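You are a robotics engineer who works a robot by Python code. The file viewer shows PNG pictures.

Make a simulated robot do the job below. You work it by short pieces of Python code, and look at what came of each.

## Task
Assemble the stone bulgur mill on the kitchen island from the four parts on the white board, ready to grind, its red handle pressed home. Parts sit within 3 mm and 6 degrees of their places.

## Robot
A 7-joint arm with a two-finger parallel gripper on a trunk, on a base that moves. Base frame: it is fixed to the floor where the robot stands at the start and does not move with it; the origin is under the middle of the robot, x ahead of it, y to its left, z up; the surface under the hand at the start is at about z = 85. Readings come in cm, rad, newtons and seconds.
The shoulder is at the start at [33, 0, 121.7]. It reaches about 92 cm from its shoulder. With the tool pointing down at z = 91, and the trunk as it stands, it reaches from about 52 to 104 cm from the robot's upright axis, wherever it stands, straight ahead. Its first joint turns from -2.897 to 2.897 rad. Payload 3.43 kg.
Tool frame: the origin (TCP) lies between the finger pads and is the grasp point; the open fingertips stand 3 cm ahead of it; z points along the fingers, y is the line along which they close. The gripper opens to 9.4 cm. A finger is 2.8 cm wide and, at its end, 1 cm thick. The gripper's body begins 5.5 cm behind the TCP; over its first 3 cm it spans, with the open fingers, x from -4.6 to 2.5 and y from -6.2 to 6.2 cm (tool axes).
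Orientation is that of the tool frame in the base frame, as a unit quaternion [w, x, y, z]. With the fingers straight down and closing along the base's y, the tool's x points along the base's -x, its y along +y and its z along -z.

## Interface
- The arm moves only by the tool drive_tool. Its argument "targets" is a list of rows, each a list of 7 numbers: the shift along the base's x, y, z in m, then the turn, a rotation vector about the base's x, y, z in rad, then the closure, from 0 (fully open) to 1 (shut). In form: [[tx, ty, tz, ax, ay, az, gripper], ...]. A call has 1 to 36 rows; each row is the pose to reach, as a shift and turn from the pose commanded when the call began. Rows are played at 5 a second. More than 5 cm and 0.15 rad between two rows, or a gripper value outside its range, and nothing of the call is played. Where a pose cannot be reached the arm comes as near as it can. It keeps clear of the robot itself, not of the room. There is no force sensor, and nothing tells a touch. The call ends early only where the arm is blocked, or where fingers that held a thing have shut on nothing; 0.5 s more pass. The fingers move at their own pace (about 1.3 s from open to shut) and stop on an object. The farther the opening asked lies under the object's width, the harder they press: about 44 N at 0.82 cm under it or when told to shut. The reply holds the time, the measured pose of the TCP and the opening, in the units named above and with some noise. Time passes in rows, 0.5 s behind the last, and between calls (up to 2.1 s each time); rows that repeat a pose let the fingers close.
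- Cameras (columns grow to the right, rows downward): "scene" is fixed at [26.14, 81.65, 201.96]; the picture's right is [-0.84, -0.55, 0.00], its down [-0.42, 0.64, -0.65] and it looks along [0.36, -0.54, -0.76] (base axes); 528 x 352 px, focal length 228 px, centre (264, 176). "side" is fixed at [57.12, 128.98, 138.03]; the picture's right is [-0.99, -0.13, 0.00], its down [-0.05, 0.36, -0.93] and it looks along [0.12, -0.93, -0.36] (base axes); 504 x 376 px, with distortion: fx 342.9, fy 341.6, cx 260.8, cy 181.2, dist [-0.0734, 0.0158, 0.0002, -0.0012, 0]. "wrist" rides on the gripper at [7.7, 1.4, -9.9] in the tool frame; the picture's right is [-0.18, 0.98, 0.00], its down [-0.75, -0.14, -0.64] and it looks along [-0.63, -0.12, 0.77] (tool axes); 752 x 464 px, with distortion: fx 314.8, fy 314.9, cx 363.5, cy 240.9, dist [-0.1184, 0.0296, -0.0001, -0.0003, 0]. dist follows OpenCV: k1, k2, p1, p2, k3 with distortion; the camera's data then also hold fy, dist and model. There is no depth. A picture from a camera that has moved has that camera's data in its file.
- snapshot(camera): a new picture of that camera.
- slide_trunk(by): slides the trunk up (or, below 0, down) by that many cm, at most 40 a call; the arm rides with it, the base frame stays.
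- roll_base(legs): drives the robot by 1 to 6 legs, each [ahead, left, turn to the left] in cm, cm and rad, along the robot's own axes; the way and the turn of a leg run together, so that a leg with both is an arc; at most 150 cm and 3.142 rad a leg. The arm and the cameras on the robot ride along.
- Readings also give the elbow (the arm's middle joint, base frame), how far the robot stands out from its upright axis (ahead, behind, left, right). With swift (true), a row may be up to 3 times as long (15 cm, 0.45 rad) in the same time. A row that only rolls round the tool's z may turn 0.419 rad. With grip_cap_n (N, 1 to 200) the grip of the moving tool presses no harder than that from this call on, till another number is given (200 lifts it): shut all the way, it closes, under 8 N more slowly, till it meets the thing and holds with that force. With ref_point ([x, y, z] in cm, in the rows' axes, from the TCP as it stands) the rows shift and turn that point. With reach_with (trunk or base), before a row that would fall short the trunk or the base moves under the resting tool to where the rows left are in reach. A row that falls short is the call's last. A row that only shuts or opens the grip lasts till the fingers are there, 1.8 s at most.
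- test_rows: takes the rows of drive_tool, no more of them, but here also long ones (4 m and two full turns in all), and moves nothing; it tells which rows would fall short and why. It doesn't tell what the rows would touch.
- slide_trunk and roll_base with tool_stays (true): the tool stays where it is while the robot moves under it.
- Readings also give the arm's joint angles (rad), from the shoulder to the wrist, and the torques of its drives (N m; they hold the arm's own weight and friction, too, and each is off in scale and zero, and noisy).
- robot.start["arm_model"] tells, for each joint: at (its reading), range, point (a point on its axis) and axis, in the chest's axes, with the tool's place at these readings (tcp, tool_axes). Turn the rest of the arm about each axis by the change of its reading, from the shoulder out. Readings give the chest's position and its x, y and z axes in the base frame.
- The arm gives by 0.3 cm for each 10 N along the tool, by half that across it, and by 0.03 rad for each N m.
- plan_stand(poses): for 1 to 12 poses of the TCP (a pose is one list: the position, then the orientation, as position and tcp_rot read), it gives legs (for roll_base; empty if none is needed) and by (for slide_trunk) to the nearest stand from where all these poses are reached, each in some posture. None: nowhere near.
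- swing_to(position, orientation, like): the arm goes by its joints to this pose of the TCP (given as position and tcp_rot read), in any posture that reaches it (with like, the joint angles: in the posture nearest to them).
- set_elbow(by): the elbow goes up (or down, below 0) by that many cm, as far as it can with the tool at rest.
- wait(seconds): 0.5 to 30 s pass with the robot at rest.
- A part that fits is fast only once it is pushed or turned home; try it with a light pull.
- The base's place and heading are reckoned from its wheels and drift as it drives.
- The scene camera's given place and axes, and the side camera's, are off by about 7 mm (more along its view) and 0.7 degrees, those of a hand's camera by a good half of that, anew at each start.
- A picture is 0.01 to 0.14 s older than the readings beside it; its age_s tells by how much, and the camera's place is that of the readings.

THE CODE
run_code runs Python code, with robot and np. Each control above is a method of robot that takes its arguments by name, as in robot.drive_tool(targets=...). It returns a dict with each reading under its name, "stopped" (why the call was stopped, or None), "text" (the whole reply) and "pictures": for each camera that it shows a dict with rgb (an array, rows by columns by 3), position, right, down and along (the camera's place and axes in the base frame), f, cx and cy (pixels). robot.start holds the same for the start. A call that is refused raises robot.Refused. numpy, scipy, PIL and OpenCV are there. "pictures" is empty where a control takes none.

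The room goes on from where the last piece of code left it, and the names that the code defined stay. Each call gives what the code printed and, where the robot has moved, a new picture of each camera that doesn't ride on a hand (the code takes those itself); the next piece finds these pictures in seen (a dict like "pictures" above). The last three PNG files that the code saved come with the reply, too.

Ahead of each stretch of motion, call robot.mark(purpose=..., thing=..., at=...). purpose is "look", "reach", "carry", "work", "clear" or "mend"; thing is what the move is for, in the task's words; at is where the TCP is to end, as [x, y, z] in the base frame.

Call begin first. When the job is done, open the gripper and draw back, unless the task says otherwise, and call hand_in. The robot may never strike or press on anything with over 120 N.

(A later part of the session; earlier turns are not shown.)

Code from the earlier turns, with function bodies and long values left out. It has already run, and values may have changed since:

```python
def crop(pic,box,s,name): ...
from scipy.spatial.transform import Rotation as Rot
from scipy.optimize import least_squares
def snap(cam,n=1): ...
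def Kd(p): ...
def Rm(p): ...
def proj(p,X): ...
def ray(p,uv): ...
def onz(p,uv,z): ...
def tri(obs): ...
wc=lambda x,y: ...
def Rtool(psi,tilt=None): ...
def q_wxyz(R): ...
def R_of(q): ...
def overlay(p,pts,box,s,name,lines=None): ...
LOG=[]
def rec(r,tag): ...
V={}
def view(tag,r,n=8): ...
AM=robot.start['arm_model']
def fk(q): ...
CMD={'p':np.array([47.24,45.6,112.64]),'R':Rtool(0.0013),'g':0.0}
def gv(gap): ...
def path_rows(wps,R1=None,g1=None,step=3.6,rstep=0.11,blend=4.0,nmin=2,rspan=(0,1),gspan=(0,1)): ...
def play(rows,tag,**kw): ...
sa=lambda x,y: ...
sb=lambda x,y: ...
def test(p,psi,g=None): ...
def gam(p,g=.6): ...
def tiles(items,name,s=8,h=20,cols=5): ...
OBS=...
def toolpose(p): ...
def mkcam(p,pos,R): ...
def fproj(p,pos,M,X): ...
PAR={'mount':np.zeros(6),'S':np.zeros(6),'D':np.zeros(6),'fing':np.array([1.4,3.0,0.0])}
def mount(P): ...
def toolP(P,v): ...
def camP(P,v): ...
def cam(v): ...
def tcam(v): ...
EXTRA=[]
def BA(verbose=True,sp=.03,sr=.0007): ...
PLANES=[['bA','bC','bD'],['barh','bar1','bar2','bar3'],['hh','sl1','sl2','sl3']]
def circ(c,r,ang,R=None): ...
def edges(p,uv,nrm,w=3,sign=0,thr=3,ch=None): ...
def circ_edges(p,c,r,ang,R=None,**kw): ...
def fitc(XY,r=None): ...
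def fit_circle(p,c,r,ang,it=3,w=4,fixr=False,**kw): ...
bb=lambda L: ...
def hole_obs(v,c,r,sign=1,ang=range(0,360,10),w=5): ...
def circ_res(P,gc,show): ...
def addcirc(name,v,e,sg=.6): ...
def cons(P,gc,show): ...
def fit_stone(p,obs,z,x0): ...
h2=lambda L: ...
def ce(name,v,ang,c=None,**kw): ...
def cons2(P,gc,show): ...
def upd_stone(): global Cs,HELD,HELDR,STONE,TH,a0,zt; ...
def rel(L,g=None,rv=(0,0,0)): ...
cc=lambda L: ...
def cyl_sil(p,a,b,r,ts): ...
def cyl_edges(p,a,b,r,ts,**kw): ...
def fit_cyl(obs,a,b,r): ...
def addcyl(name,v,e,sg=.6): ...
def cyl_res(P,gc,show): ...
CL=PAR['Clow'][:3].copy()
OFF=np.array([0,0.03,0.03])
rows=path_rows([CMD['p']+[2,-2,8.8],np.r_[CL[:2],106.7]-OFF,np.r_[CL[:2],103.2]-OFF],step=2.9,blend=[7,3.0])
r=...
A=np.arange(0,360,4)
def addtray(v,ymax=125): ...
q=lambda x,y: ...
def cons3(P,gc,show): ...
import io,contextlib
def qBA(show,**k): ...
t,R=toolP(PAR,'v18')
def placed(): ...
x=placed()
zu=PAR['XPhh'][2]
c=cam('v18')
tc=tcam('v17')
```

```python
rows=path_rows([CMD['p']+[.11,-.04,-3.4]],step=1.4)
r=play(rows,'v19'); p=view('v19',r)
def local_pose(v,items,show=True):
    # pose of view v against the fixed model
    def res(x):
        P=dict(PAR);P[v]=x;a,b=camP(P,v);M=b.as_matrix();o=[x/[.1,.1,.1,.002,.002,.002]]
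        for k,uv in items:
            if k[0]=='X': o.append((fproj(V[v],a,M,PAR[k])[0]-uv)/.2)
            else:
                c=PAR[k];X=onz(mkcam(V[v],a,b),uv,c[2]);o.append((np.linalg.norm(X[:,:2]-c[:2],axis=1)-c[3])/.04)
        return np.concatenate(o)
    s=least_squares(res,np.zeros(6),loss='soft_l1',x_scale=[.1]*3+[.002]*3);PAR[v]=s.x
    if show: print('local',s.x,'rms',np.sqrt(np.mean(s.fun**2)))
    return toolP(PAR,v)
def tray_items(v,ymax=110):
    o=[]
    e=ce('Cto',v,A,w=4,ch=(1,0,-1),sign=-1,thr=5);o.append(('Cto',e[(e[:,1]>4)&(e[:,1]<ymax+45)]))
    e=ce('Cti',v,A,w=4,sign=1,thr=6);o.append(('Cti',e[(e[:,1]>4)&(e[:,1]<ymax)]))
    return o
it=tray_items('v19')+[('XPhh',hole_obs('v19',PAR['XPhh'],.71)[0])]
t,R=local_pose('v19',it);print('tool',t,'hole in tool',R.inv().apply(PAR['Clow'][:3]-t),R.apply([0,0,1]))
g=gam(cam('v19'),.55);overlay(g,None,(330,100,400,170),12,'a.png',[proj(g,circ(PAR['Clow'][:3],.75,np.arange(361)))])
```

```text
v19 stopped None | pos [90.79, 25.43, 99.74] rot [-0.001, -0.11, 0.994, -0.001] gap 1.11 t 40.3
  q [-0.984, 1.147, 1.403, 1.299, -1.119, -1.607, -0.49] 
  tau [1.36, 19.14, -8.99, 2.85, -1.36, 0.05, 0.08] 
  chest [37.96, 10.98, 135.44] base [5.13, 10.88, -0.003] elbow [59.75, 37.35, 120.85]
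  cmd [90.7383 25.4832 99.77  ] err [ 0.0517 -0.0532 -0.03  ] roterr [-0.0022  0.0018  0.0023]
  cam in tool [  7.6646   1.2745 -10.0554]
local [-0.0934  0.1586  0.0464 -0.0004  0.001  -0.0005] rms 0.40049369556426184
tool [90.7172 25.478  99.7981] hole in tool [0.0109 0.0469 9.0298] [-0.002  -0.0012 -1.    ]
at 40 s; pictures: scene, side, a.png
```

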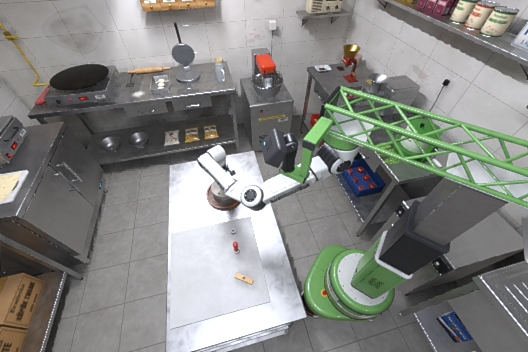

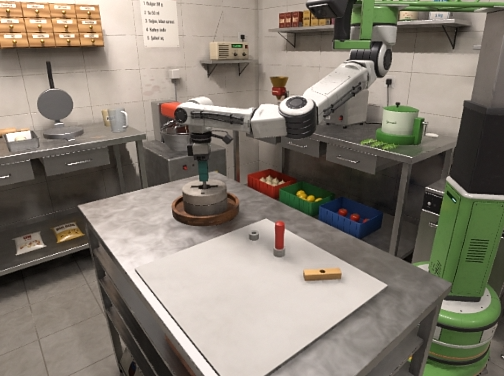

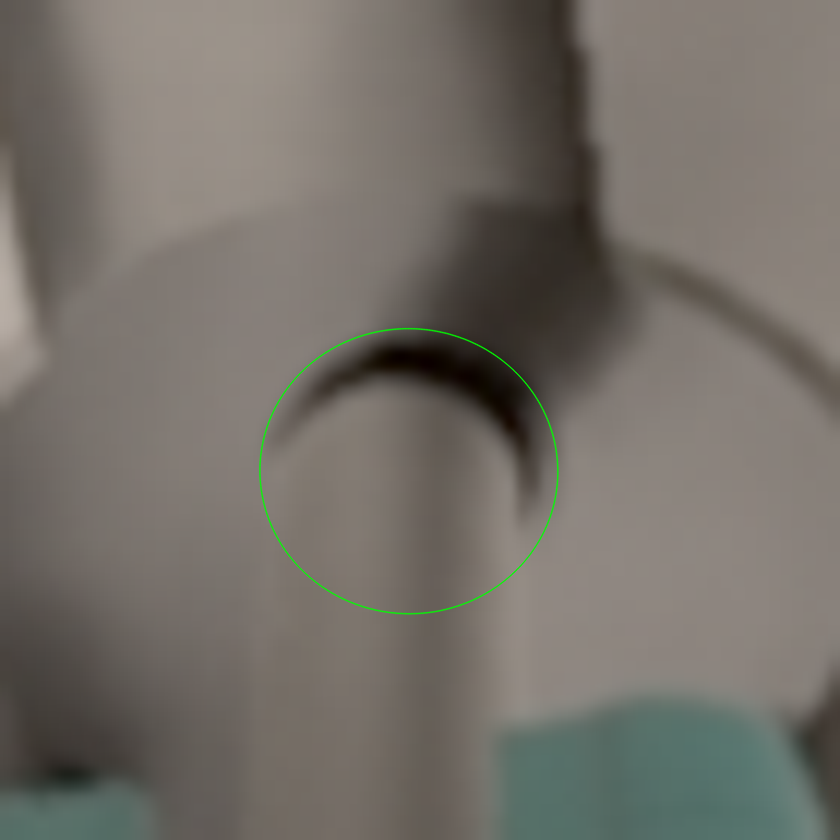

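```python
def jac(q):
    T=np.eye(4);J=[];p=fk(q)[0]
    for i in range(7):
        ax=np.array(AM['axis'][i]);pt_=np.array(AM['point'][i]);a=T[:3,:3]@ax;o=T[:3,:3]@pt_+T[:3,3];J.append(np.r_[np.cross(a,(p-o)/100),a])
        R=Rot.from_rotvec(ax/np.linalg.norm(ax)*(q[i]-AM['at'][i])).as_matrix();A_=np.eye(4);A_[:3,:3]=R;A_[:3,3]=pt_-R@pt_;T=T@A_
    return np.array(J).T
def contact(r,ref):
    dp=fk(r['joint angles'])[0]-fk(ref['joint angles'])[0]+[0,0,r['chest position'][2]-ref['chest position'][2]]
    lag=dp-(r['cmd']-ref['cmd'])
    F=-np.linalg.lstsq(jac(r['joint angles'])[:3].T,np.array(r['joint torques'])-ref['joint torques'],rcond=None)[0]
    print('  >> moved',dp,'lag',lag,'force on tool',F.round(1)); return lag,F
ref=r
robot.mark(purpose='work',thing='steel pin',at=[90.7,25.5,96.5])
r=play(rel([(.02,.05,-.25),(.02,.05,-.6),(.02,.05,-1.1),(.02,.05,-1.7),(.02,.05,-2.2),(.02,.05,-2.6)]),'ins0');lag,F=contact(r,ref)
for i in range(3):
    if lag[2]>.18 or r['stopped']: break
    r=play(rel([(0,0,-.3),(0,0,-.6)]),'ins%d'%(i+1));lag,F=contact(r,ref)
p=view('v20',r);crop(gam(p,.7),(230,60,500,330),4,'a.png');crop(snap('side',8),(160,130,250,230),10,'b.png')
```

```text
ins0 stopped None | pos [90.64, 25.44, 97.2] rot [0.0, -0.11, 0.994, 0.0] gap 1.11 t 41.9
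  q [-0.983, 1.11, 1.415, 1.269, -1.086, -1.569, -0.469] 
  tau [1.23, 17.93, -7.99, 3.29, -1.5, -0.27, 0.04] 
  chest [37.97, 10.98, 135.44] base [5.13, 10.88, -0.003] elbow [59.42, 36.67, 119.54]
  cmd [90.7583 25.5332 97.17  ] err [-0.1183 -0.0932  0.03  ] roterr [0.     0.     0.0023]
  >> moved [-0.0479  0.1094 -2.5798] lag [-0.0679  0.0594  0.0202] force on tool [2.9 0.9 0.7]
ins1 stopped None | pos [90.67, 25.51, 96.75] rot [0.0, -0.11, 0.994, 0.0] gap 1.11 t 42.7
  q [-0.981, 1.103, 1.419, 1.26, -1.08, -1.56, -0.466] 
  tau [2.11, 18.07, -8.61, 2.81, -1.43, -0.05, 0.14] 
  chest [37.96, 10.98, 135.44] base [5.13, 10.88, -0.003] elbow [59.48, 36.54, 119.0]
  cmd [90.7583 25.5332 96.57  ] err [-0.0883 -0.0232  0.18  ] roterr [0.     0.     0.0023]
  >> moved [-0.0508  0.1075 -3.1755] lag [-0.0708  0.0575  0.0245] force on tool [-0.2  1.2  1.6]
ins2 stopped None | pos [90.7, 25.48, 96.45] rot [-0.001, -0.11, 0.994, -0.001] gap 1.11 t 43.4
  q [-0.976, 1.1, 1.417, 1.248, -1.077, -1.559, -0.461] 
  tau [2.48, 15.45, -5.42, 1.71, -0.38, 0.5, 0.08] 
  chest [37.92, 10.98, 135.48] base [5.13, 10.88, -0.003] elbow [59.57, 36.29, 119.12]
  cmd [90.7583 25.5332 95.97  ] err [-0.0583 -0.0532  0.48  ] roterr [-0.0022  0.0018  0.0023]
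  >> moved [ 0.0278  0.1734 -3.4029] lag [0.0078 0.1234 0.3971] force on tool [-2.4  0.9 10.6]
  cam in tool [  7.5102   1.4142 -10.016 ]
at 43 s; pictures: scene, side, a.png, b.png
```

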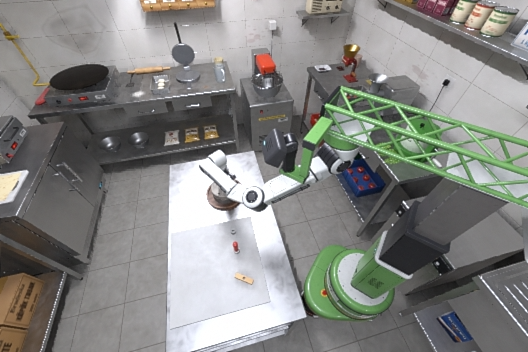

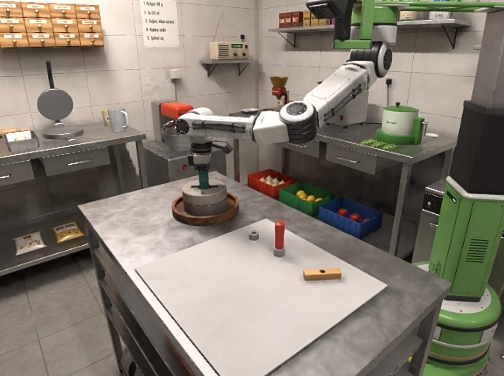

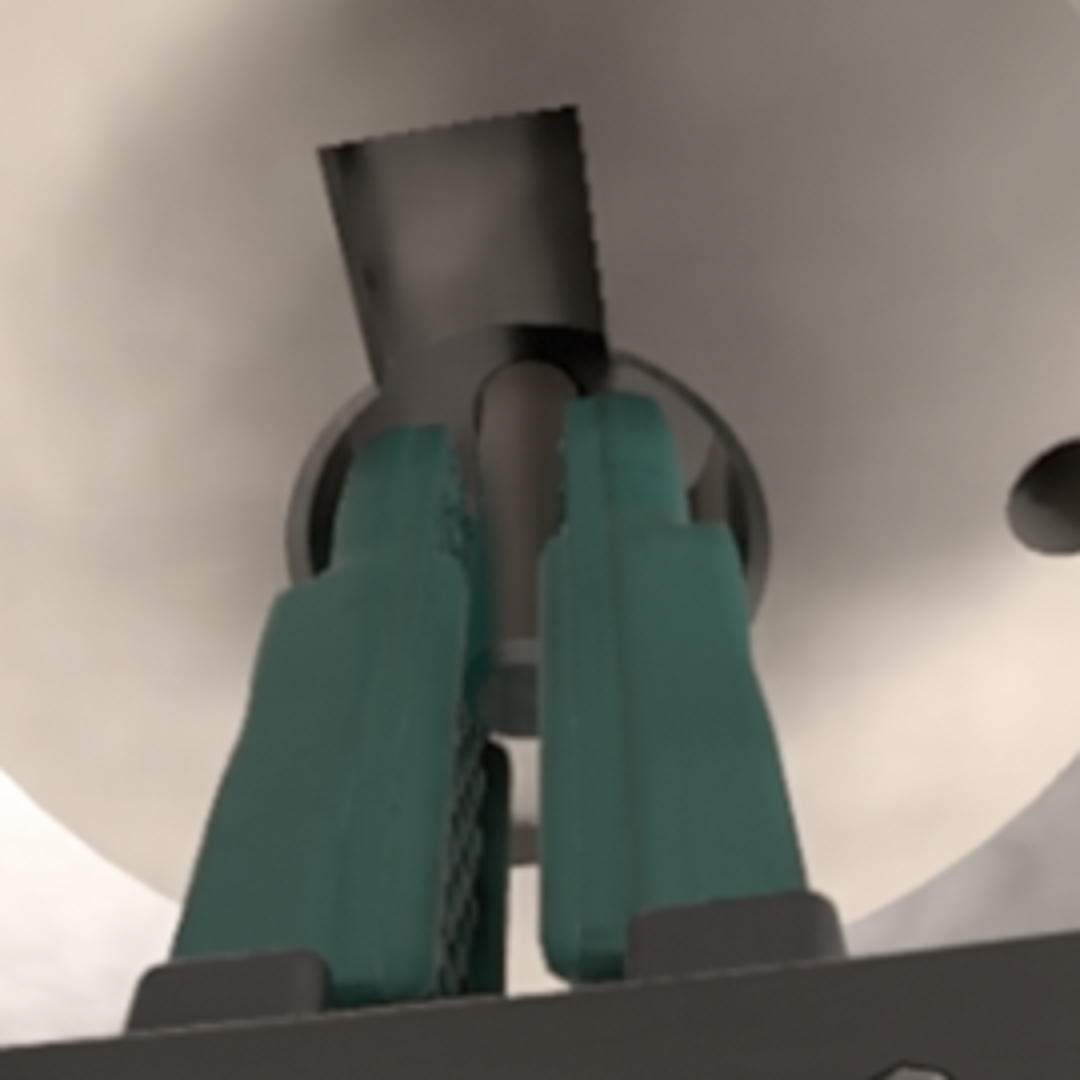

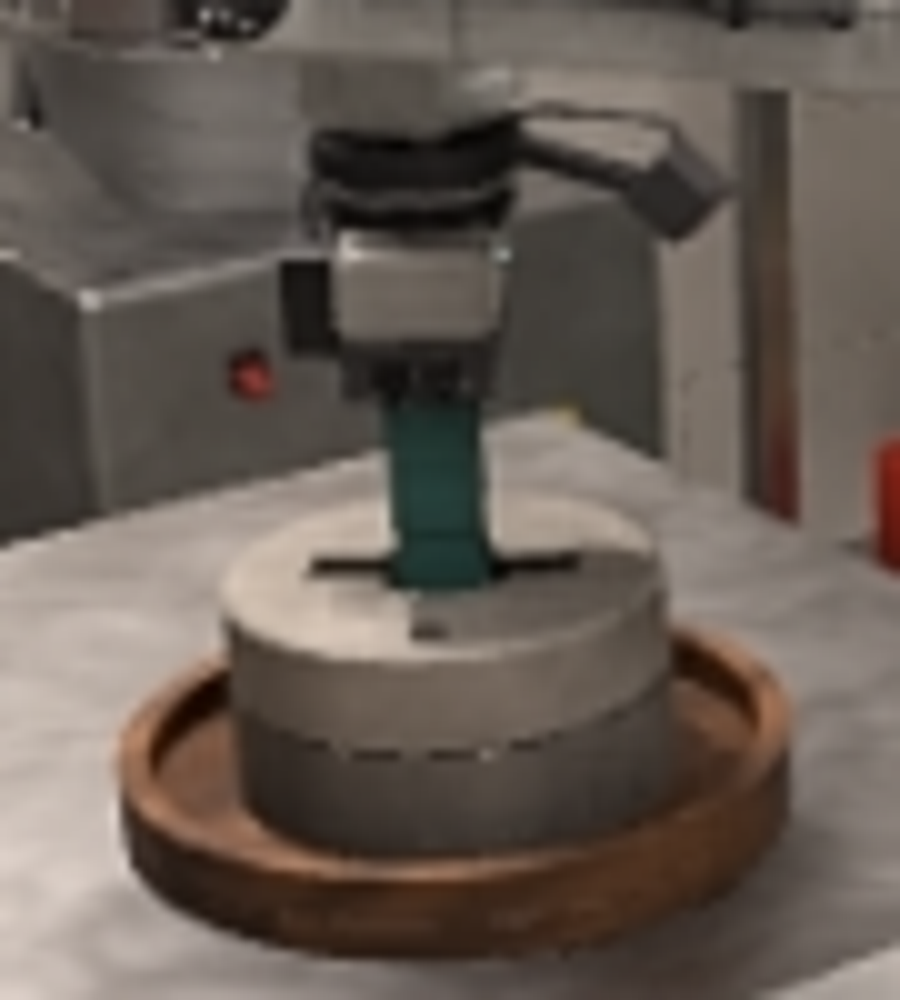

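```python
robot.mark(purpose='clear',thing='steel pin',at=[90.7,25.5,102])
r=play(rel([(0,0,.3)])+rel([(0,0,.3)],gv(1.5)),'rel')
b1,b2,b3=[PAR['Xbar%d'%i] for i in(1,2,3)];bpsi=np.arctan2(*(b3-b2)[1::-1]);BC=PAR['Xbarh'].copy();print(BC,(b1+b3)/2,np.rad2deg(bpsi))
if r['finger_gap']>1.35:
    robot.mark(purpose='reach',thing='wooden bridge',at=[float(BC[0]),float(BC[1]),90.0])
    rows=path_rows([np.r_[CMD['p'][:2],104],np.r_[BC[:2],103.5],np.r_[BC[:2],95.5]],Rtool(bpsi),gv(4.6),step=3.6,blend=[3.8,7],gspan=(.12,.5),rspan=(.15,.8))
    t=robot.test_rows(targets=rows)['text'];print(len(rows),t)
    if t.startswith('every'):
        r=play(rows,'v21'); p=view('v21',r); crop(p,(180,0,560,280),4,'a.png'); print(toolpose(p)[0])
        V['D21']=snap('side',12);crop(V['D21'],(160,150,250,230),10,'b.png')
```

```text
rel stopped None | pos [90.73, 25.66, 96.32] rot [-0.001, -0.109, 0.994, 0.0] gap 1.53 t 44.3
  q [-0.976, 1.098, 1.419, 1.251, -1.075, -1.559, -0.463] 
  tau [1.24, 18.13, -8.5, 2.78, -1.44, 0.0, 0.15] 
  chest [37.96, 10.98, 135.43] base [5.13, 10.88, -0.003] elbow [59.59, 36.36, 119.11]
  cmd [90.7583 25.5332 96.27  ] err [-0.0283  0.1268  0.05  ] roterr [-0.0002  0.002   0.0003]
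[51.9687 59.2306 87.7825] [51.9169 59.222  87.7833] 12.356692617423748
24 every row is in reach
v21 stopped None | pos [51.79, 59.25, 95.41] rot [0.0, -0.105, 0.994, 0.001] gap 4.64 t 49.5
  q [-2.107, 1.131, 1.578, 1.436, -1.134, -1.506, 0.442] 
  tau [1.89, 16.91, -9.14, 2.67, -1.27, 0.05, 0.08] 
  chest [37.94, 10.99, 135.43] base [5.13, 10.88, -0.003] elbow [24.17, 41.9, 119.81]
  cmd [51.9687 59.2306 95.5   ] err [-0.1787  0.0194 -0.09  ] roterr [ 0.002   0.0002 -0.0052]
  cam in tool [  7.5697   1.4336 -10.2388]
[51.8755 59.3251 95.6103]
at 50 s; pictures: scene, side, a.png, b.png
```

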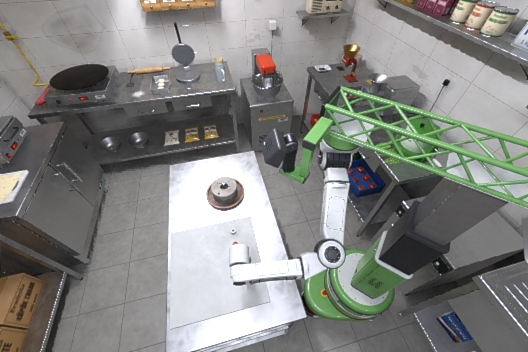

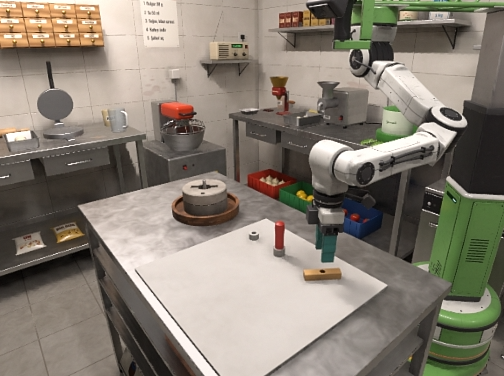

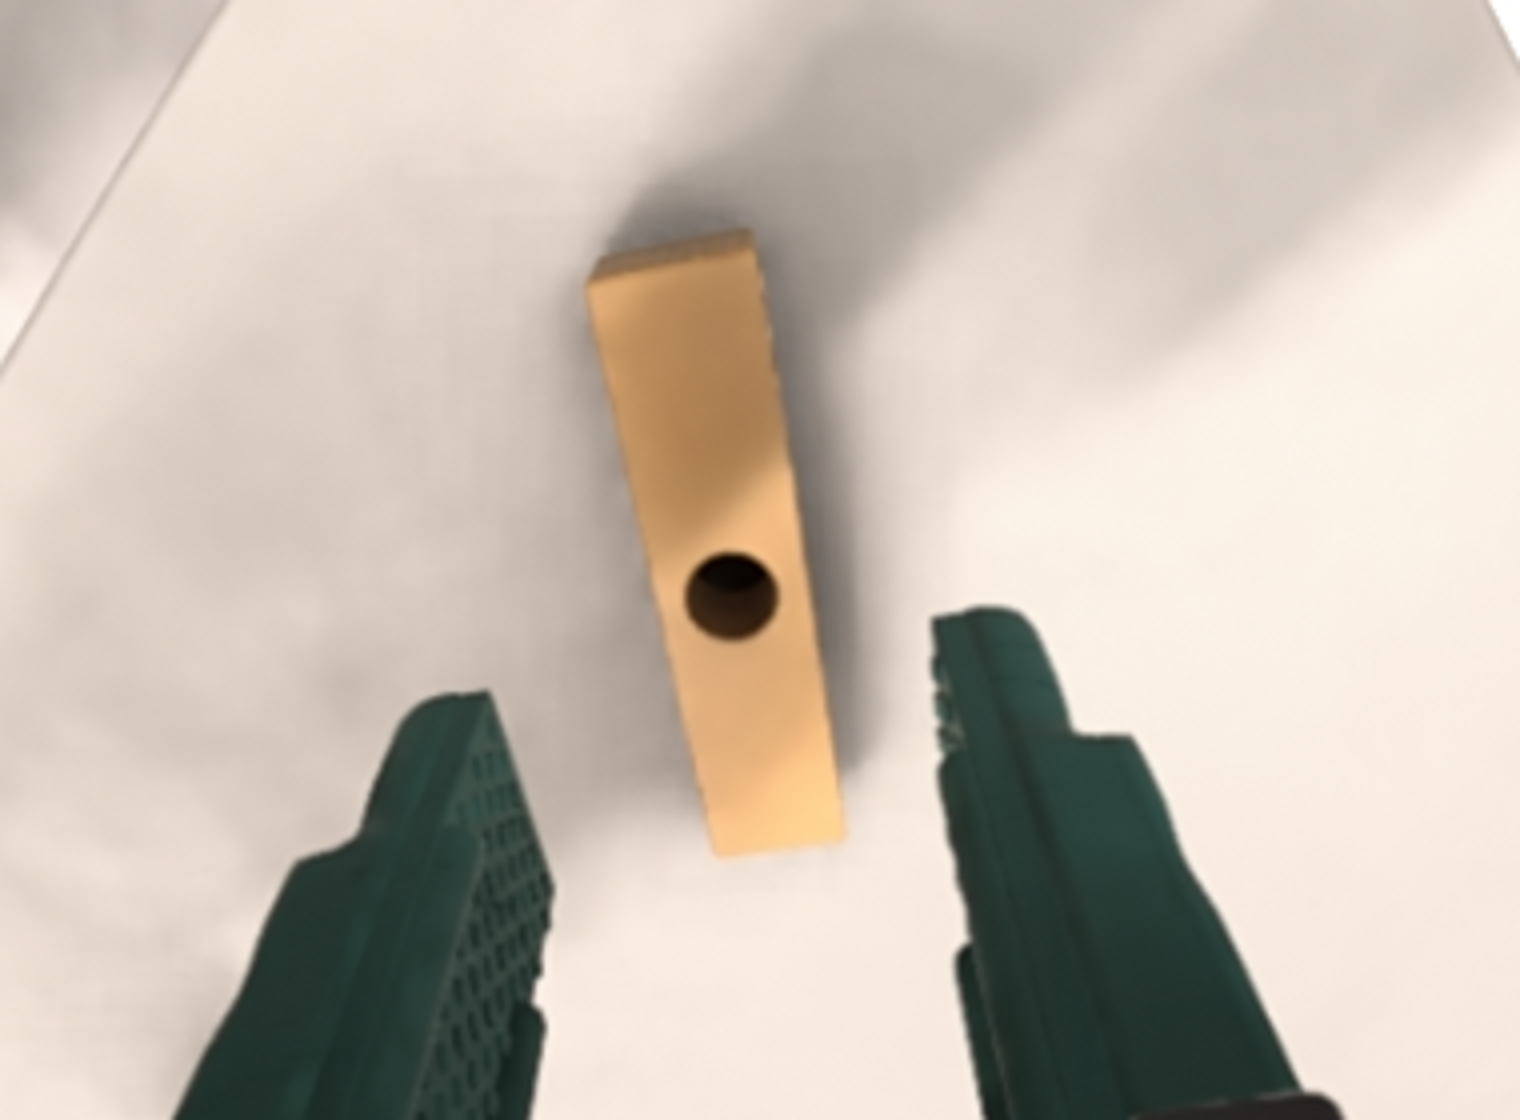

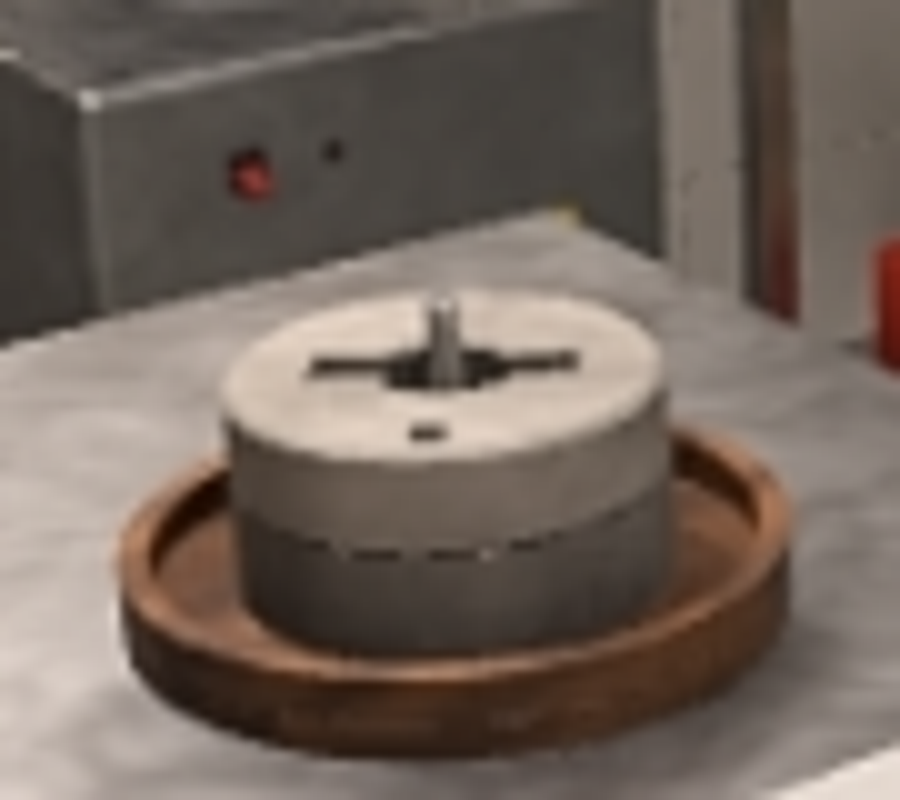

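```python
def fit_rect(p,c,a,L,Wd,sides,ch=(1,0,-1),w=3,it=3,fix=None):
    c=np.array(c,float);x=np.r_[c[:2],a,L,Wd]
    for i in range(it):
        R=Rot.from_euler('z',x[2]);C=np.r_[x[:2],c[2]];EE=[]
        for ax,sg,ts,kw in sides:
            ts=np.array(ts,float);loc=np.zeros((len(ts),3));loc[:,ax]=sg*x[3+ax]/2;loc[:,1-ax]=ts;o=np.zeros(3);o[ax]=sg*.01;tv=np.zeros(3);tv[1-ax]=.01
            uv=proj(p,R.apply(loc)+C);t=proj(p,R.apply(loc+tv)+C)-uv;n=np.c_[t[:,1],-t[:,0]];n/=np.linalg.norm(n,axis=1,keepdims=True);n*=np.sign(((proj(p,R.apply(loc+o)+C)-uv)*n).sum(1))[:,None]
            k=dict(ch=ch,sign=-1,thr=2);k.update(kw);e,ok=edges(p,uv,n,w=w if i==0 else 2,**k)
            if ok.sum()>1: EE.append((ax,sg,e[ok],onz(p,e[ok],c[2])))
        def res(y):
            o=[Rot.from_euler('z',-y[2]).apply(X-np.r_[y[:2],c[2]])[:,ax]*sg-y[3+ax]/2 for ax,sg,e,X in EE]
            o.append((y-x)*1e-3)
            if fix is not None:o.append((y[3:]-fix)*10)
            return np.concatenate(o)
        s=least_squares(res,x,loss='soft_l1',f_scale=.02);x=s.x
    return x,np.median(np.abs(s.fun)),np.vstack([e[2] for e in EE])
c=cam('v21')
OBS['barh']['v21'],h=hole_obs('v21',onz(c,q(731,596),87.78),.65);print(h[:3])
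SIDES=[(1,1,np.linspace(-4,4,20),{}),(1,-1,np.linspace(-4,4,20),{}),(0,1,np.linspace(-.8,.8,8),{}),(0,-1,np.linspace(-.9,.3,8),dict(ch=None))]
x,m,e=fit_rect(c,h[0],bpsi,8.87,2.17,SIDES);print(x,np.rad2deg(x[2]),m)
cor=lambda x,z,sx,sy:Rot.from_euler('z',x[2]).apply([sx*x[3]/2,sy*x[4]/2,0])+[x[0],x[1],z]
for k,sx,sy in[('bar1',-1,-1),('bar2',-1,1),('bar3',1,1)]: OBS[k]['v21']=tuple(proj(c,cor(x,87.78,sx,sy))[0])
qBA(['mount','v21','XbA','Xbarh','Xbar1','Xbar2','Xbar3','Clow','XPhh'])
c=cam('v21');BC=PAR['Xbarh'].copy();x,m,e=fit_rect(c,BC,bpsi,8.87,2.17,SIDES);print(x,np.rad2deg(x[2]),m);BAR=x
print('hole',fit_circle(c,BC,.65,range(0,360,10),sign=1)[:3])
for z in(85.8,85.9,86.0,86.1): print(z,Rot.from_euler('z',-x[2]).apply(onz(c,[q(600,260),q(750,229),q(731,591)],z)-np.r_[x[:2],z]).round(2).tolist())
t,R=toolP(PAR,'v21');print('tool',t,t-CMD['p'],'bar in tool',R.inv().apply(BC-t),'yaw',np.rad2deg((R*Rtool(0).inv()).as_rotvec()))
overlay(c,e,(280,40,440,230),6,'a.png')
c=cam('v18');x=placed()
for dz in(.7,.8,.9):print('slotfloor',dz,fit_circle(c,[*x[:2],PAR['XPhh'][2]-dz],2.372,range(172,216,4),w=2,sign=1,fixr=True,thr=1)[0][:2]-x[:2])
```

```text
(array([51.9906, 59.3433, 87.78  ]), np.float64(0.6667671441901959), np.float64(0.005461345012071461))
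[51.9757 59.3621  0.2088  8.977   2.2145] 11.963078738295458 0.0035741582925137294
  res bA v1 [-0.5035  0.7868]
fing [ 0.1 -0.2  0.8  0.9 -0.3  0.3 -0.5 -0.8 -0.4 -0.2 -0.1  0.6  0.5  0.4  0.6 -0.8  0.  -0.3 -0.4  0.1]
cost 59.33664185033741 809
mount [-0.5383  0.0565  0.6701  0.0056  0.0062 -0.007 ] +- [0.051 0.021 0.129 0.001 0.001 0.001]
XbA [69.077  29.8277 85.9165] +- [0.065 0.06  0.144]
Xbarh [51.9714 59.2776 87.7813] +- [0.074 0.055 0.165]
Xbar1 [47.802  57.2747 87.7808] +- [0.067 0.052 0.166]
Xbar2 [47.355  59.4311 87.7798] +- [0.067 0.057 0.166]
Xbar3 [56.0862 61.3038 87.782 ] +- [0.088 0.063 0.166]
Clow [90.6717 25.5141 90.7701  7.5175] +- [0.063 0.036 0.137 0.02 ]
XPhh [89.5716 31.2014 94.5085] +- [0.065 0.047 0.146]
v21 [ 0.0031 -0.0709 -0.0378 -0.0003  0.0001  0.0004] +- [0.043 0.052 0.057 0.001 0.001 0.001]

[51.9566 59.2898  0.2089  8.9596  2.2109] 11.967573715678803 0.004443639580776093
hole (array([51.9716, 59.2708, 87.7813]), np.float64(0.6658264006179206), np.float64(0.0054517778645942205))
85.8 [[-4.42, -1.09, 0.0], [-4.44, 1.02, 0.0], [0.73, -0.17, 0.0]]
85.9 [[-4.43, -1.07, 0.0], [-4.45, 1.03, 0.0], [0.69, -0.16, 0.0]]
86.0 [[-4.45, -1.06, 0.0], [-4.47, 1.03, 0.0], [0.65, -0.16, 0.0]]
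86.1 [[-4.46, -1.05, 0.0], [-4.48, 1.03, 0.0], [0.61, -0.15, 0.0]]
tool [51.8786 59.2542 95.5725] [-0.0902  0.0236  0.0725] bar in tool [-0.0816 -0.0229  7.7913] yaw [ 0.2034 -0.0832 12.1275]
slotfloor 0.7 [-0.0308  0.0046]
slotfloor 0.8 [-0.0049  0.0021]
slotfloor 0.9 [ 0.021  -0.0017]
at 50 s; pictures: a.png
```

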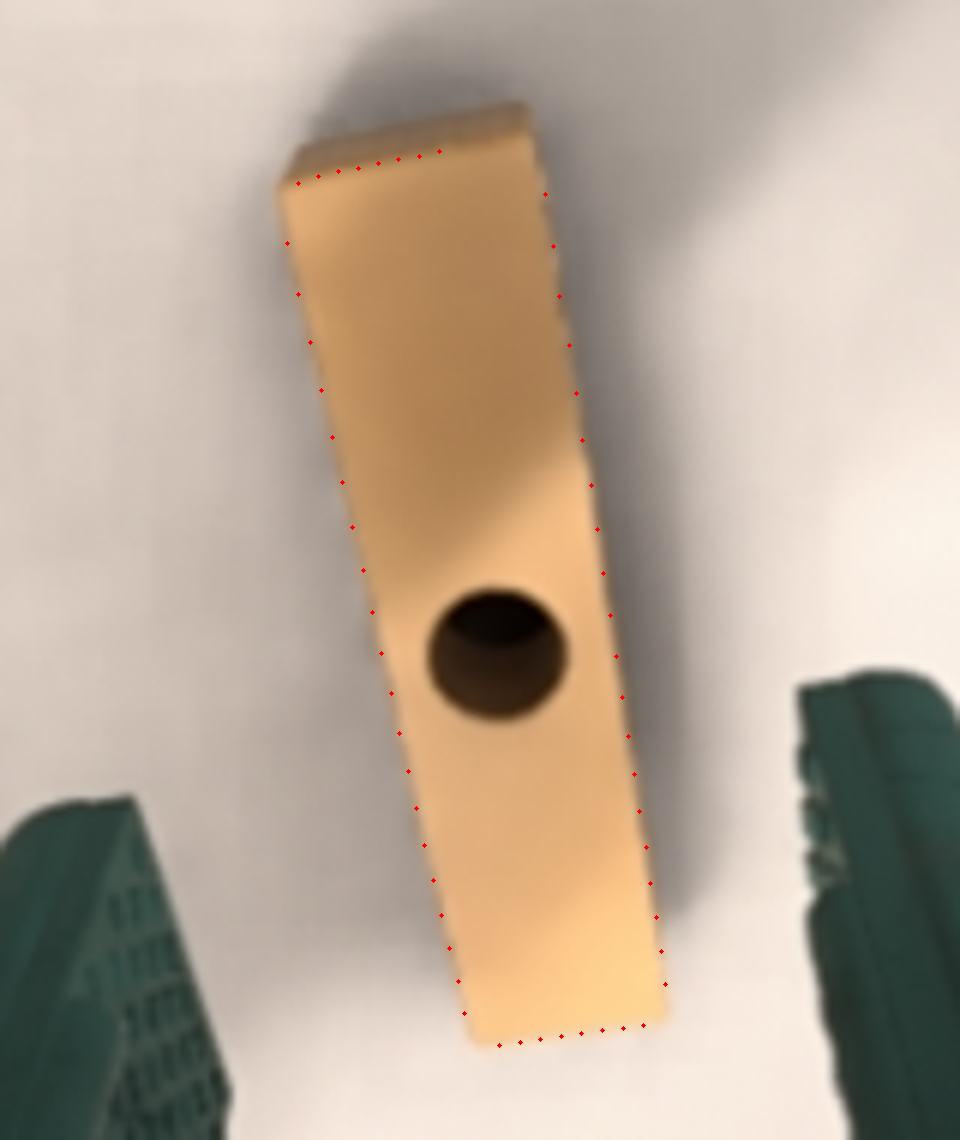

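```python
rows=path_rows([CMD['p']+[.06,0,-5.95]],step=2.0)
rows+= [rows[-1][:6]+[1.0]]*2
r=play(rows,'v22'); p=view('v22',r); crop(p,(230,30,500,330),4,'a.png'); print(toolpose(p)[0],fk(r['joint angles'])[0]-fk(LOG[-2][1]['joint angles'])[0])
crop(snap('side',8),(285,230,360,295),11,'b.png')
```

```text
v22 stopped None | pos [51.9, 59.14, 89.6] rot [0.0, -0.105, 0.994, 0.001] gap 2.09 t 52.0
  q [-2.084, 1.065, 1.628, 1.332, -1.084, -1.405, 0.485] 
  tau [1.52, 16.95, -8.48, 2.98, -1.27, 0.02, 0.09] 
  chest [37.9, 10.89, 135.42] base [5.13, 10.88, -0.003] elbow [25.21, 40.79, 117.23]
  cmd [52.0287 59.2306 89.55  ] err [-0.1287 -0.0906  0.05  ] roterr [ 0.002   0.0002 -0.0052]
  cam in tool [  7.5718   1.4234 -10.0388]
[51.9769 59.1969 89.5935] [ 0.1604  0.0102 -5.7698]
at 52 s; pictures: scene, side, a.png, b.png
```

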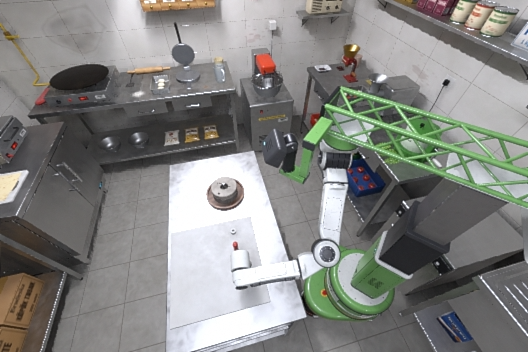

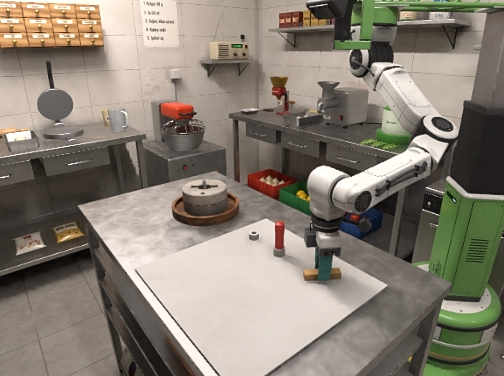

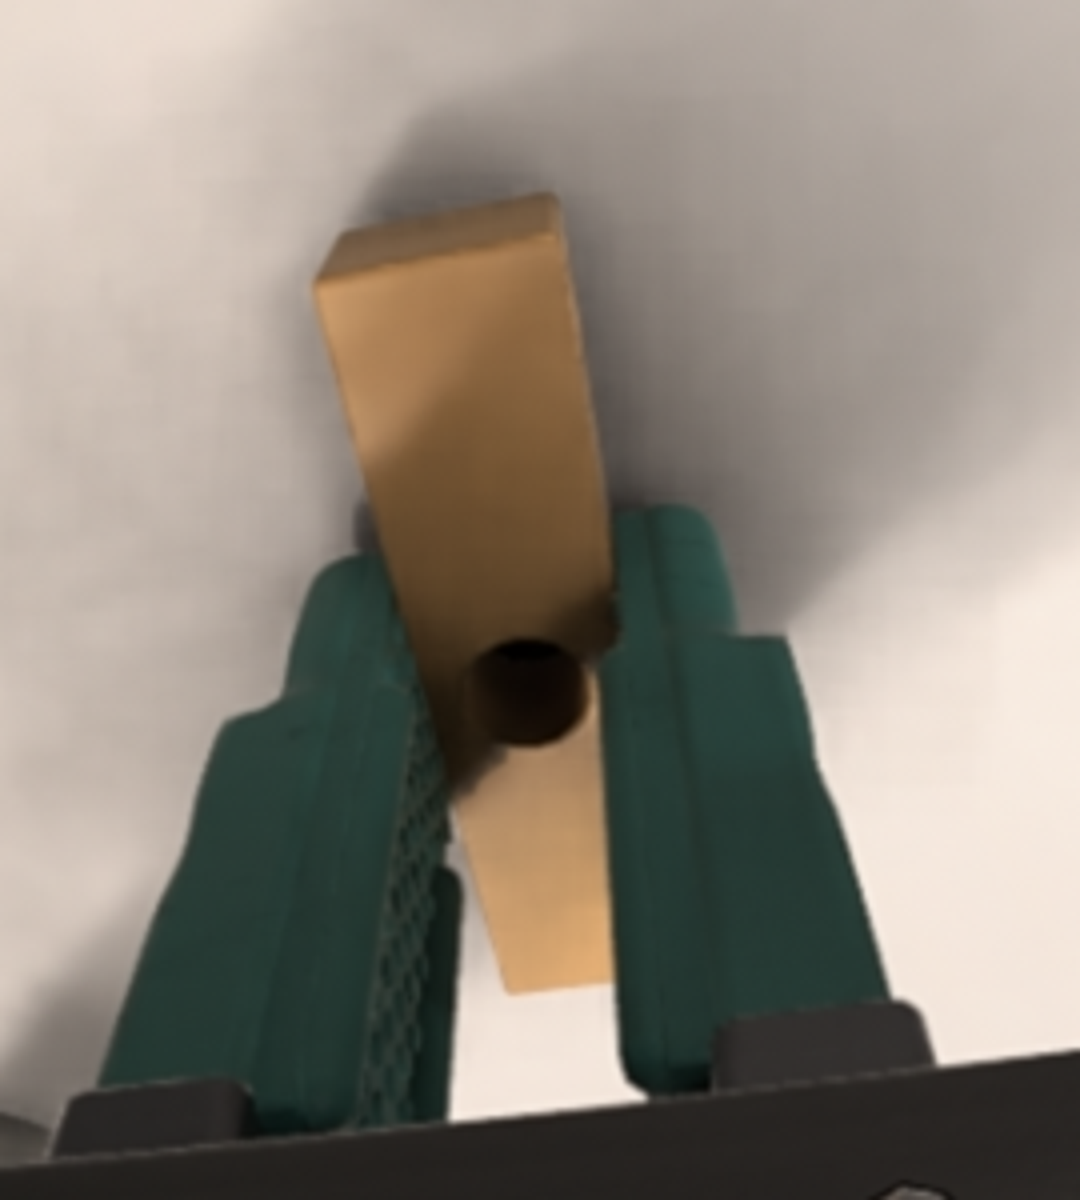

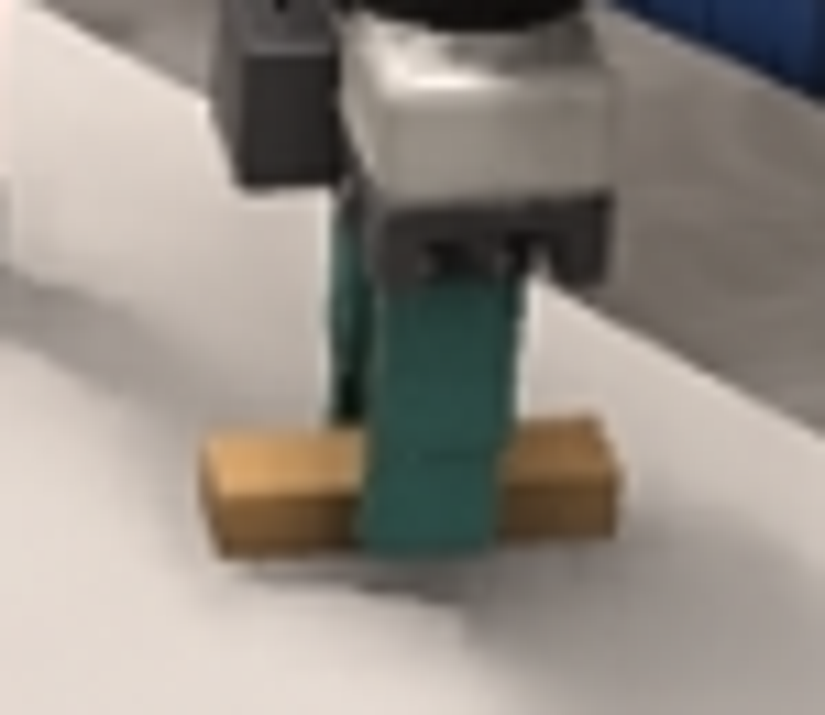

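```python
PS=placed();print(PS)
robot.mark(purpose='carry',thing='wooden bridge',at=[float(PS[0]),float(PS[1]),97.35])
tgt=np.r_[(PS[:2]+PAR['Clow'][:2])/2,100.9]-[-.02,.01,.06]
p0=CMD['p'].copy();CMD['p']=p0+[0,0,.5]
rows=path_rows([np.r_[p0[:2],104],np.r_[tgt[:2],104],tgt],Rtool(PS[2]-.001),step=3.3,blend=[7,2.8],rspan=(.2,.8));CMD['p']=p0
for w in rows:w[2]+=.005
rows=rel([(0,0,.1),(0,0,.3)])+rows
t=robot.test_rows(targets=rows)['text'];print(len(rows),t)
if t.startswith('every'):
    r=play(rows,'v23'); p=view('v23',r); crop(gam(p,.75),(180,0,560,300),4,'a.png'); print(toolpose(p)[0])
    V['D23']=snap('side',12);crop(V['D23'],(160,140,250,230),10,'b.png')
```

```text
[90.6853 25.5376  0.1971]
29 every row is in reach
v23 stopped None | pos [90.6, 25.62, 100.98] rot [0.002, -0.097, 0.995, -0.001] gap 2.09 t 58.1
  q [-0.99, 1.15, 1.382, 1.319, -1.117, -1.632, -0.471] 
  tau [1.6, 18.41, -8.58, 2.78, -1.24, 0.1, 0.08] 
  chest [37.92, 10.88, 135.38] base [5.13, 10.88, -0.003] elbow [59.83, 37.43, 120.98]
  cmd [ 90.6985  25.5159 100.84  ] err [-0.0985  0.1041  0.14  ] roterr [-0.0016 -0.0042 -0.0017]
  cam in tool [ 7.511   1.3399 -9.9917]
[ 90.7465  25.6144 100.9213]
at 58 s; pictures: scene, side, a.png, b.png
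```

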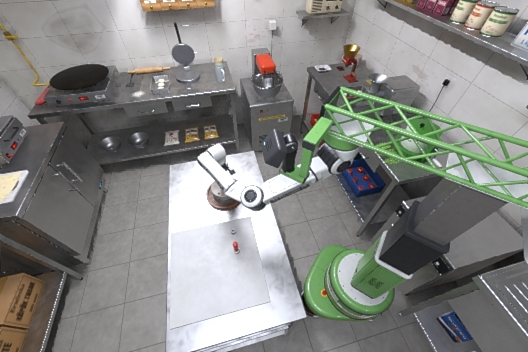

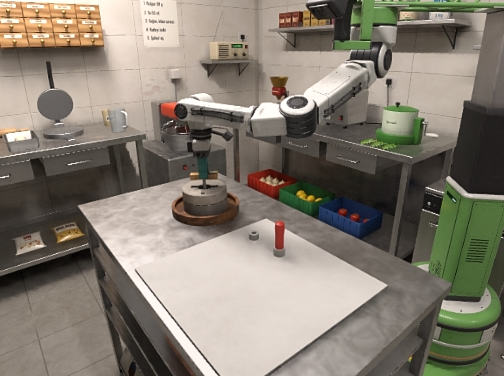

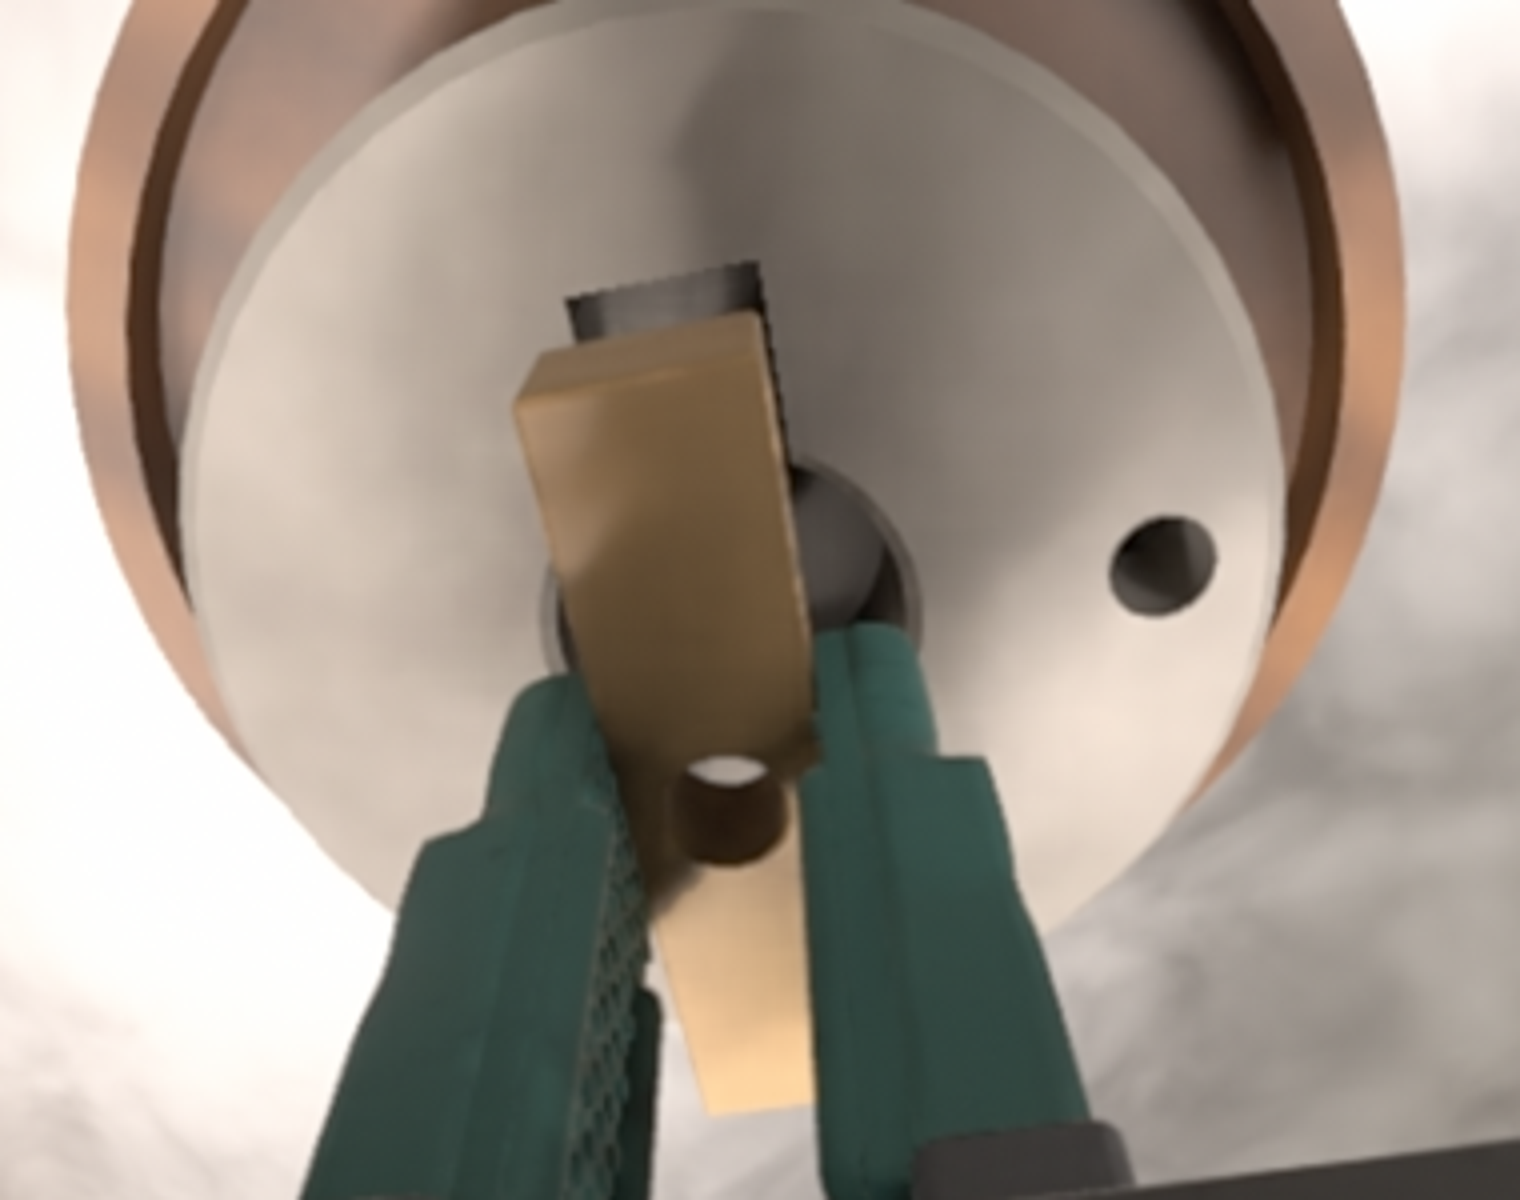

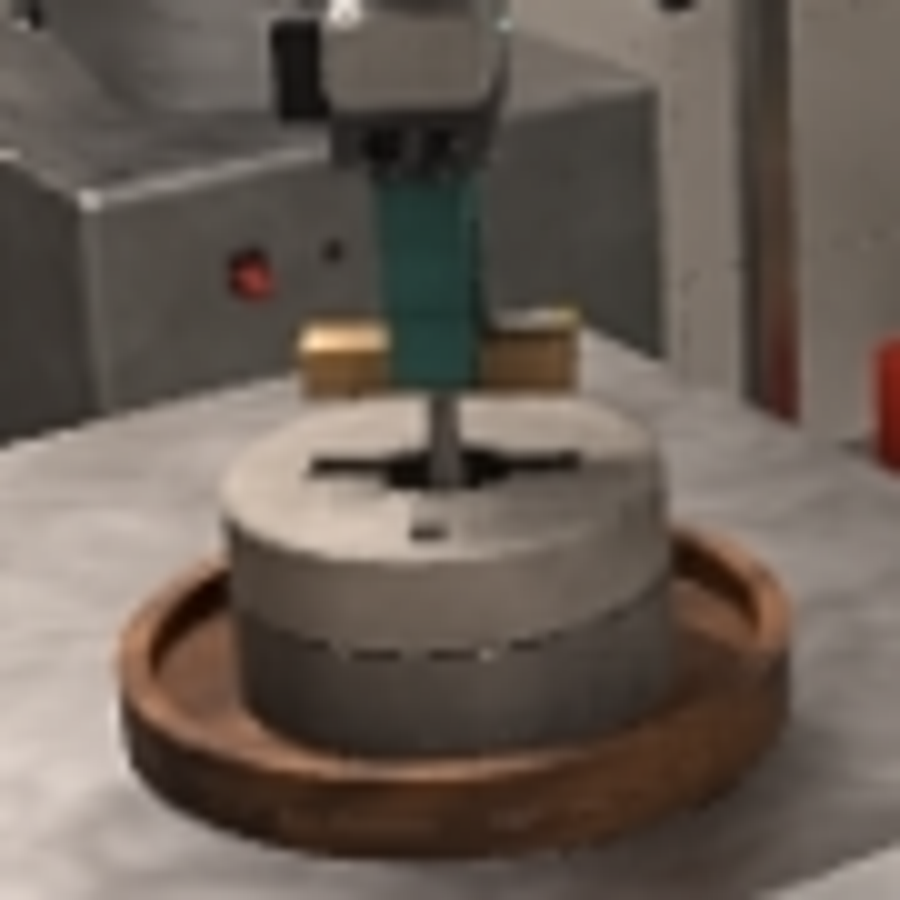

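```python
def corner_fit(v,k):
    # slot corner from its two edges
    c=cam(v);P=PAR['XP'+k];R=Rot.from_euler('z',PS[2]);sg=-1 if k=='sl1' else 1;ls=[]
    for dirn,out,ts in[(R.apply([0,-sg,0]),R.apply([-1,0,0]),np.linspace(.12,.9,10)),(R.apply([1,0,0]),R.apply([0,sg,0]),np.linspace(.12,.4,5))]:
        X=P+np.outer(ts,dirn);uv=proj(c,X);t=proj(c,X+dirn*.01)-uv;n=np.c_[t[:,1],-t[:,0]];n/=np.linalg.norm(n,axis=1,keepdims=True);n*=np.sign(((proj(c,X+out*.01)-uv)*n).sum(1))[:,None]
        e,ok=edges(c,uv,n,w=3,sign=1,thr=2);ls.append((n[0],n[0]@proj(c,P)[0]+np.median(((e-uv)*n).sum(1)[ok])))
    return np.linalg.solve([l[0] for l in ls],[l[1] for l in ls])
it=tray_items('v23')+[('XPhh',hole_obs('v23',PAR['XPhh'],.71)[0])]
local_pose('v23',it)
for k in('sl1','sl2'):
    uv=corner_fit('v23',k);print(k,uv,proj(cam('v23'),PAR['XP'+k]),'v18:',corner_fit('v18',k),proj(cam('v18'),PAR['XP'+k]));it.append(('XP'+k,uv))
t,R=local_pose('v23',it)
print('tool',t,t-CMD['p'],'rot',np.rad2deg((R*Rtool(PS[2]).inv()).as_rotvec()))
tc=tcam('v23')
S2_=[(1,-1,list(np.linspace(1.6,4.1,12))+list(np.linspace(-4.1,-2,8)),{}),(0,-1,np.linspace(-.9,.4,8),{}),(0,1,np.linspace(-.95,-.3,6),dict(ch=None,thr=1.5)),(1,1,np.linspace(2.8,4.1,8),dict(ch=(1,0,0)))]
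for vv in('v22','v23'):
  tc=tcam(vv)
  for z in(1.75,1.85,1.95):
    x,m,e=fit_rect(tc,[0,0,z],0,8.95,2.2,S2_);h=fit_circle(tc,[0,0,z],.666,list(range(110,250,8))+list(range(-25,45,8)),sign=0,w=2)
    print(vv,z,x,m.round(3),'hole',h[0],h[1].round(3))
overlay(tc,np.r_[e,h[3]],(280,60,440,290),5,'a.png')
cD=cam('D21');e=cyl_edges(cD,np.r_[PAR['Clow'][:2],95.2],np.r_[PAR['Clow'][:2],96.3],.594,np.linspace(0,1,5),w=2,sign=1,thr=2)
overlay(cD,e,(185,170,225,200),24,'b.png',[x[0] for x in cyl_sil(cD,np.r_[PAR['Clow'][:2],94],np.r_[PAR['Clow'][:2],96.65],.594,np.linspace(0,1,9))]+[proj(cD,circ(np.r_[PS[:2],94.3],2.37,np.arange(361))),proj(cD,circ(PAR['XPhh'],.71,np.arange(361)))])
```

```text
local [-0.0791 -0.0525  0.0065 -0.0004  0.0009 -0.0003] rms 0.29804314044735974
sl1 [320.6319  74.0458] [[320.2206  73.6202]] v18: [327.0761  65.3136] [[327.1644  65.2467]]
sl2 [368.9687  64.4304] [[368.9873  63.9181]] v18: [370.3075  57.7144] [[370.3075  57.7144]]
local [-0.102  -0.0659  0.0094  0.0004 -0.0001 -0.0011] rms 0.4040149849636258
tool [ 90.6445  25.5484 100.9307] [-0.0541  0.0326  0.0907] rot [-0.0541 -0.2385 -0.0448]
v22 1.75 [0.1086 0.047  0.0016 8.8383 2.2144] 0.004 hole [0.097  0.0005 1.75  ] 0.672
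v22 1.85 [0.0458 0.0339 0.0018 8.9177 2.2335] 0.003 hole [ 0.035  -0.0119  1.85  ] 0.679
v22 1.95 [-0.0169  0.0218  0.0018  8.9975  2.2544] 0.003 hole [-0.0287 -0.0263  1.95  ] 0.685
v23 1.75 [0.1047 0.0528 0.0014 8.8633 2.2301] 0.002 hole [0.1023 0.005  1.75  ] 0.679
v23 1.85 [0.0419 0.04   0.0013 8.9438 2.2502] 0.003 hole [ 0.0408 -0.0097  1.85  ] 0.687
v23 1.95 [-0.0214  0.0267  0.0017  9.0256  2.2696] 0.003 hole [-0.0218 -0.0236  1.95  ] 0.693
at 58 s; pictures: a.png, b.png
```

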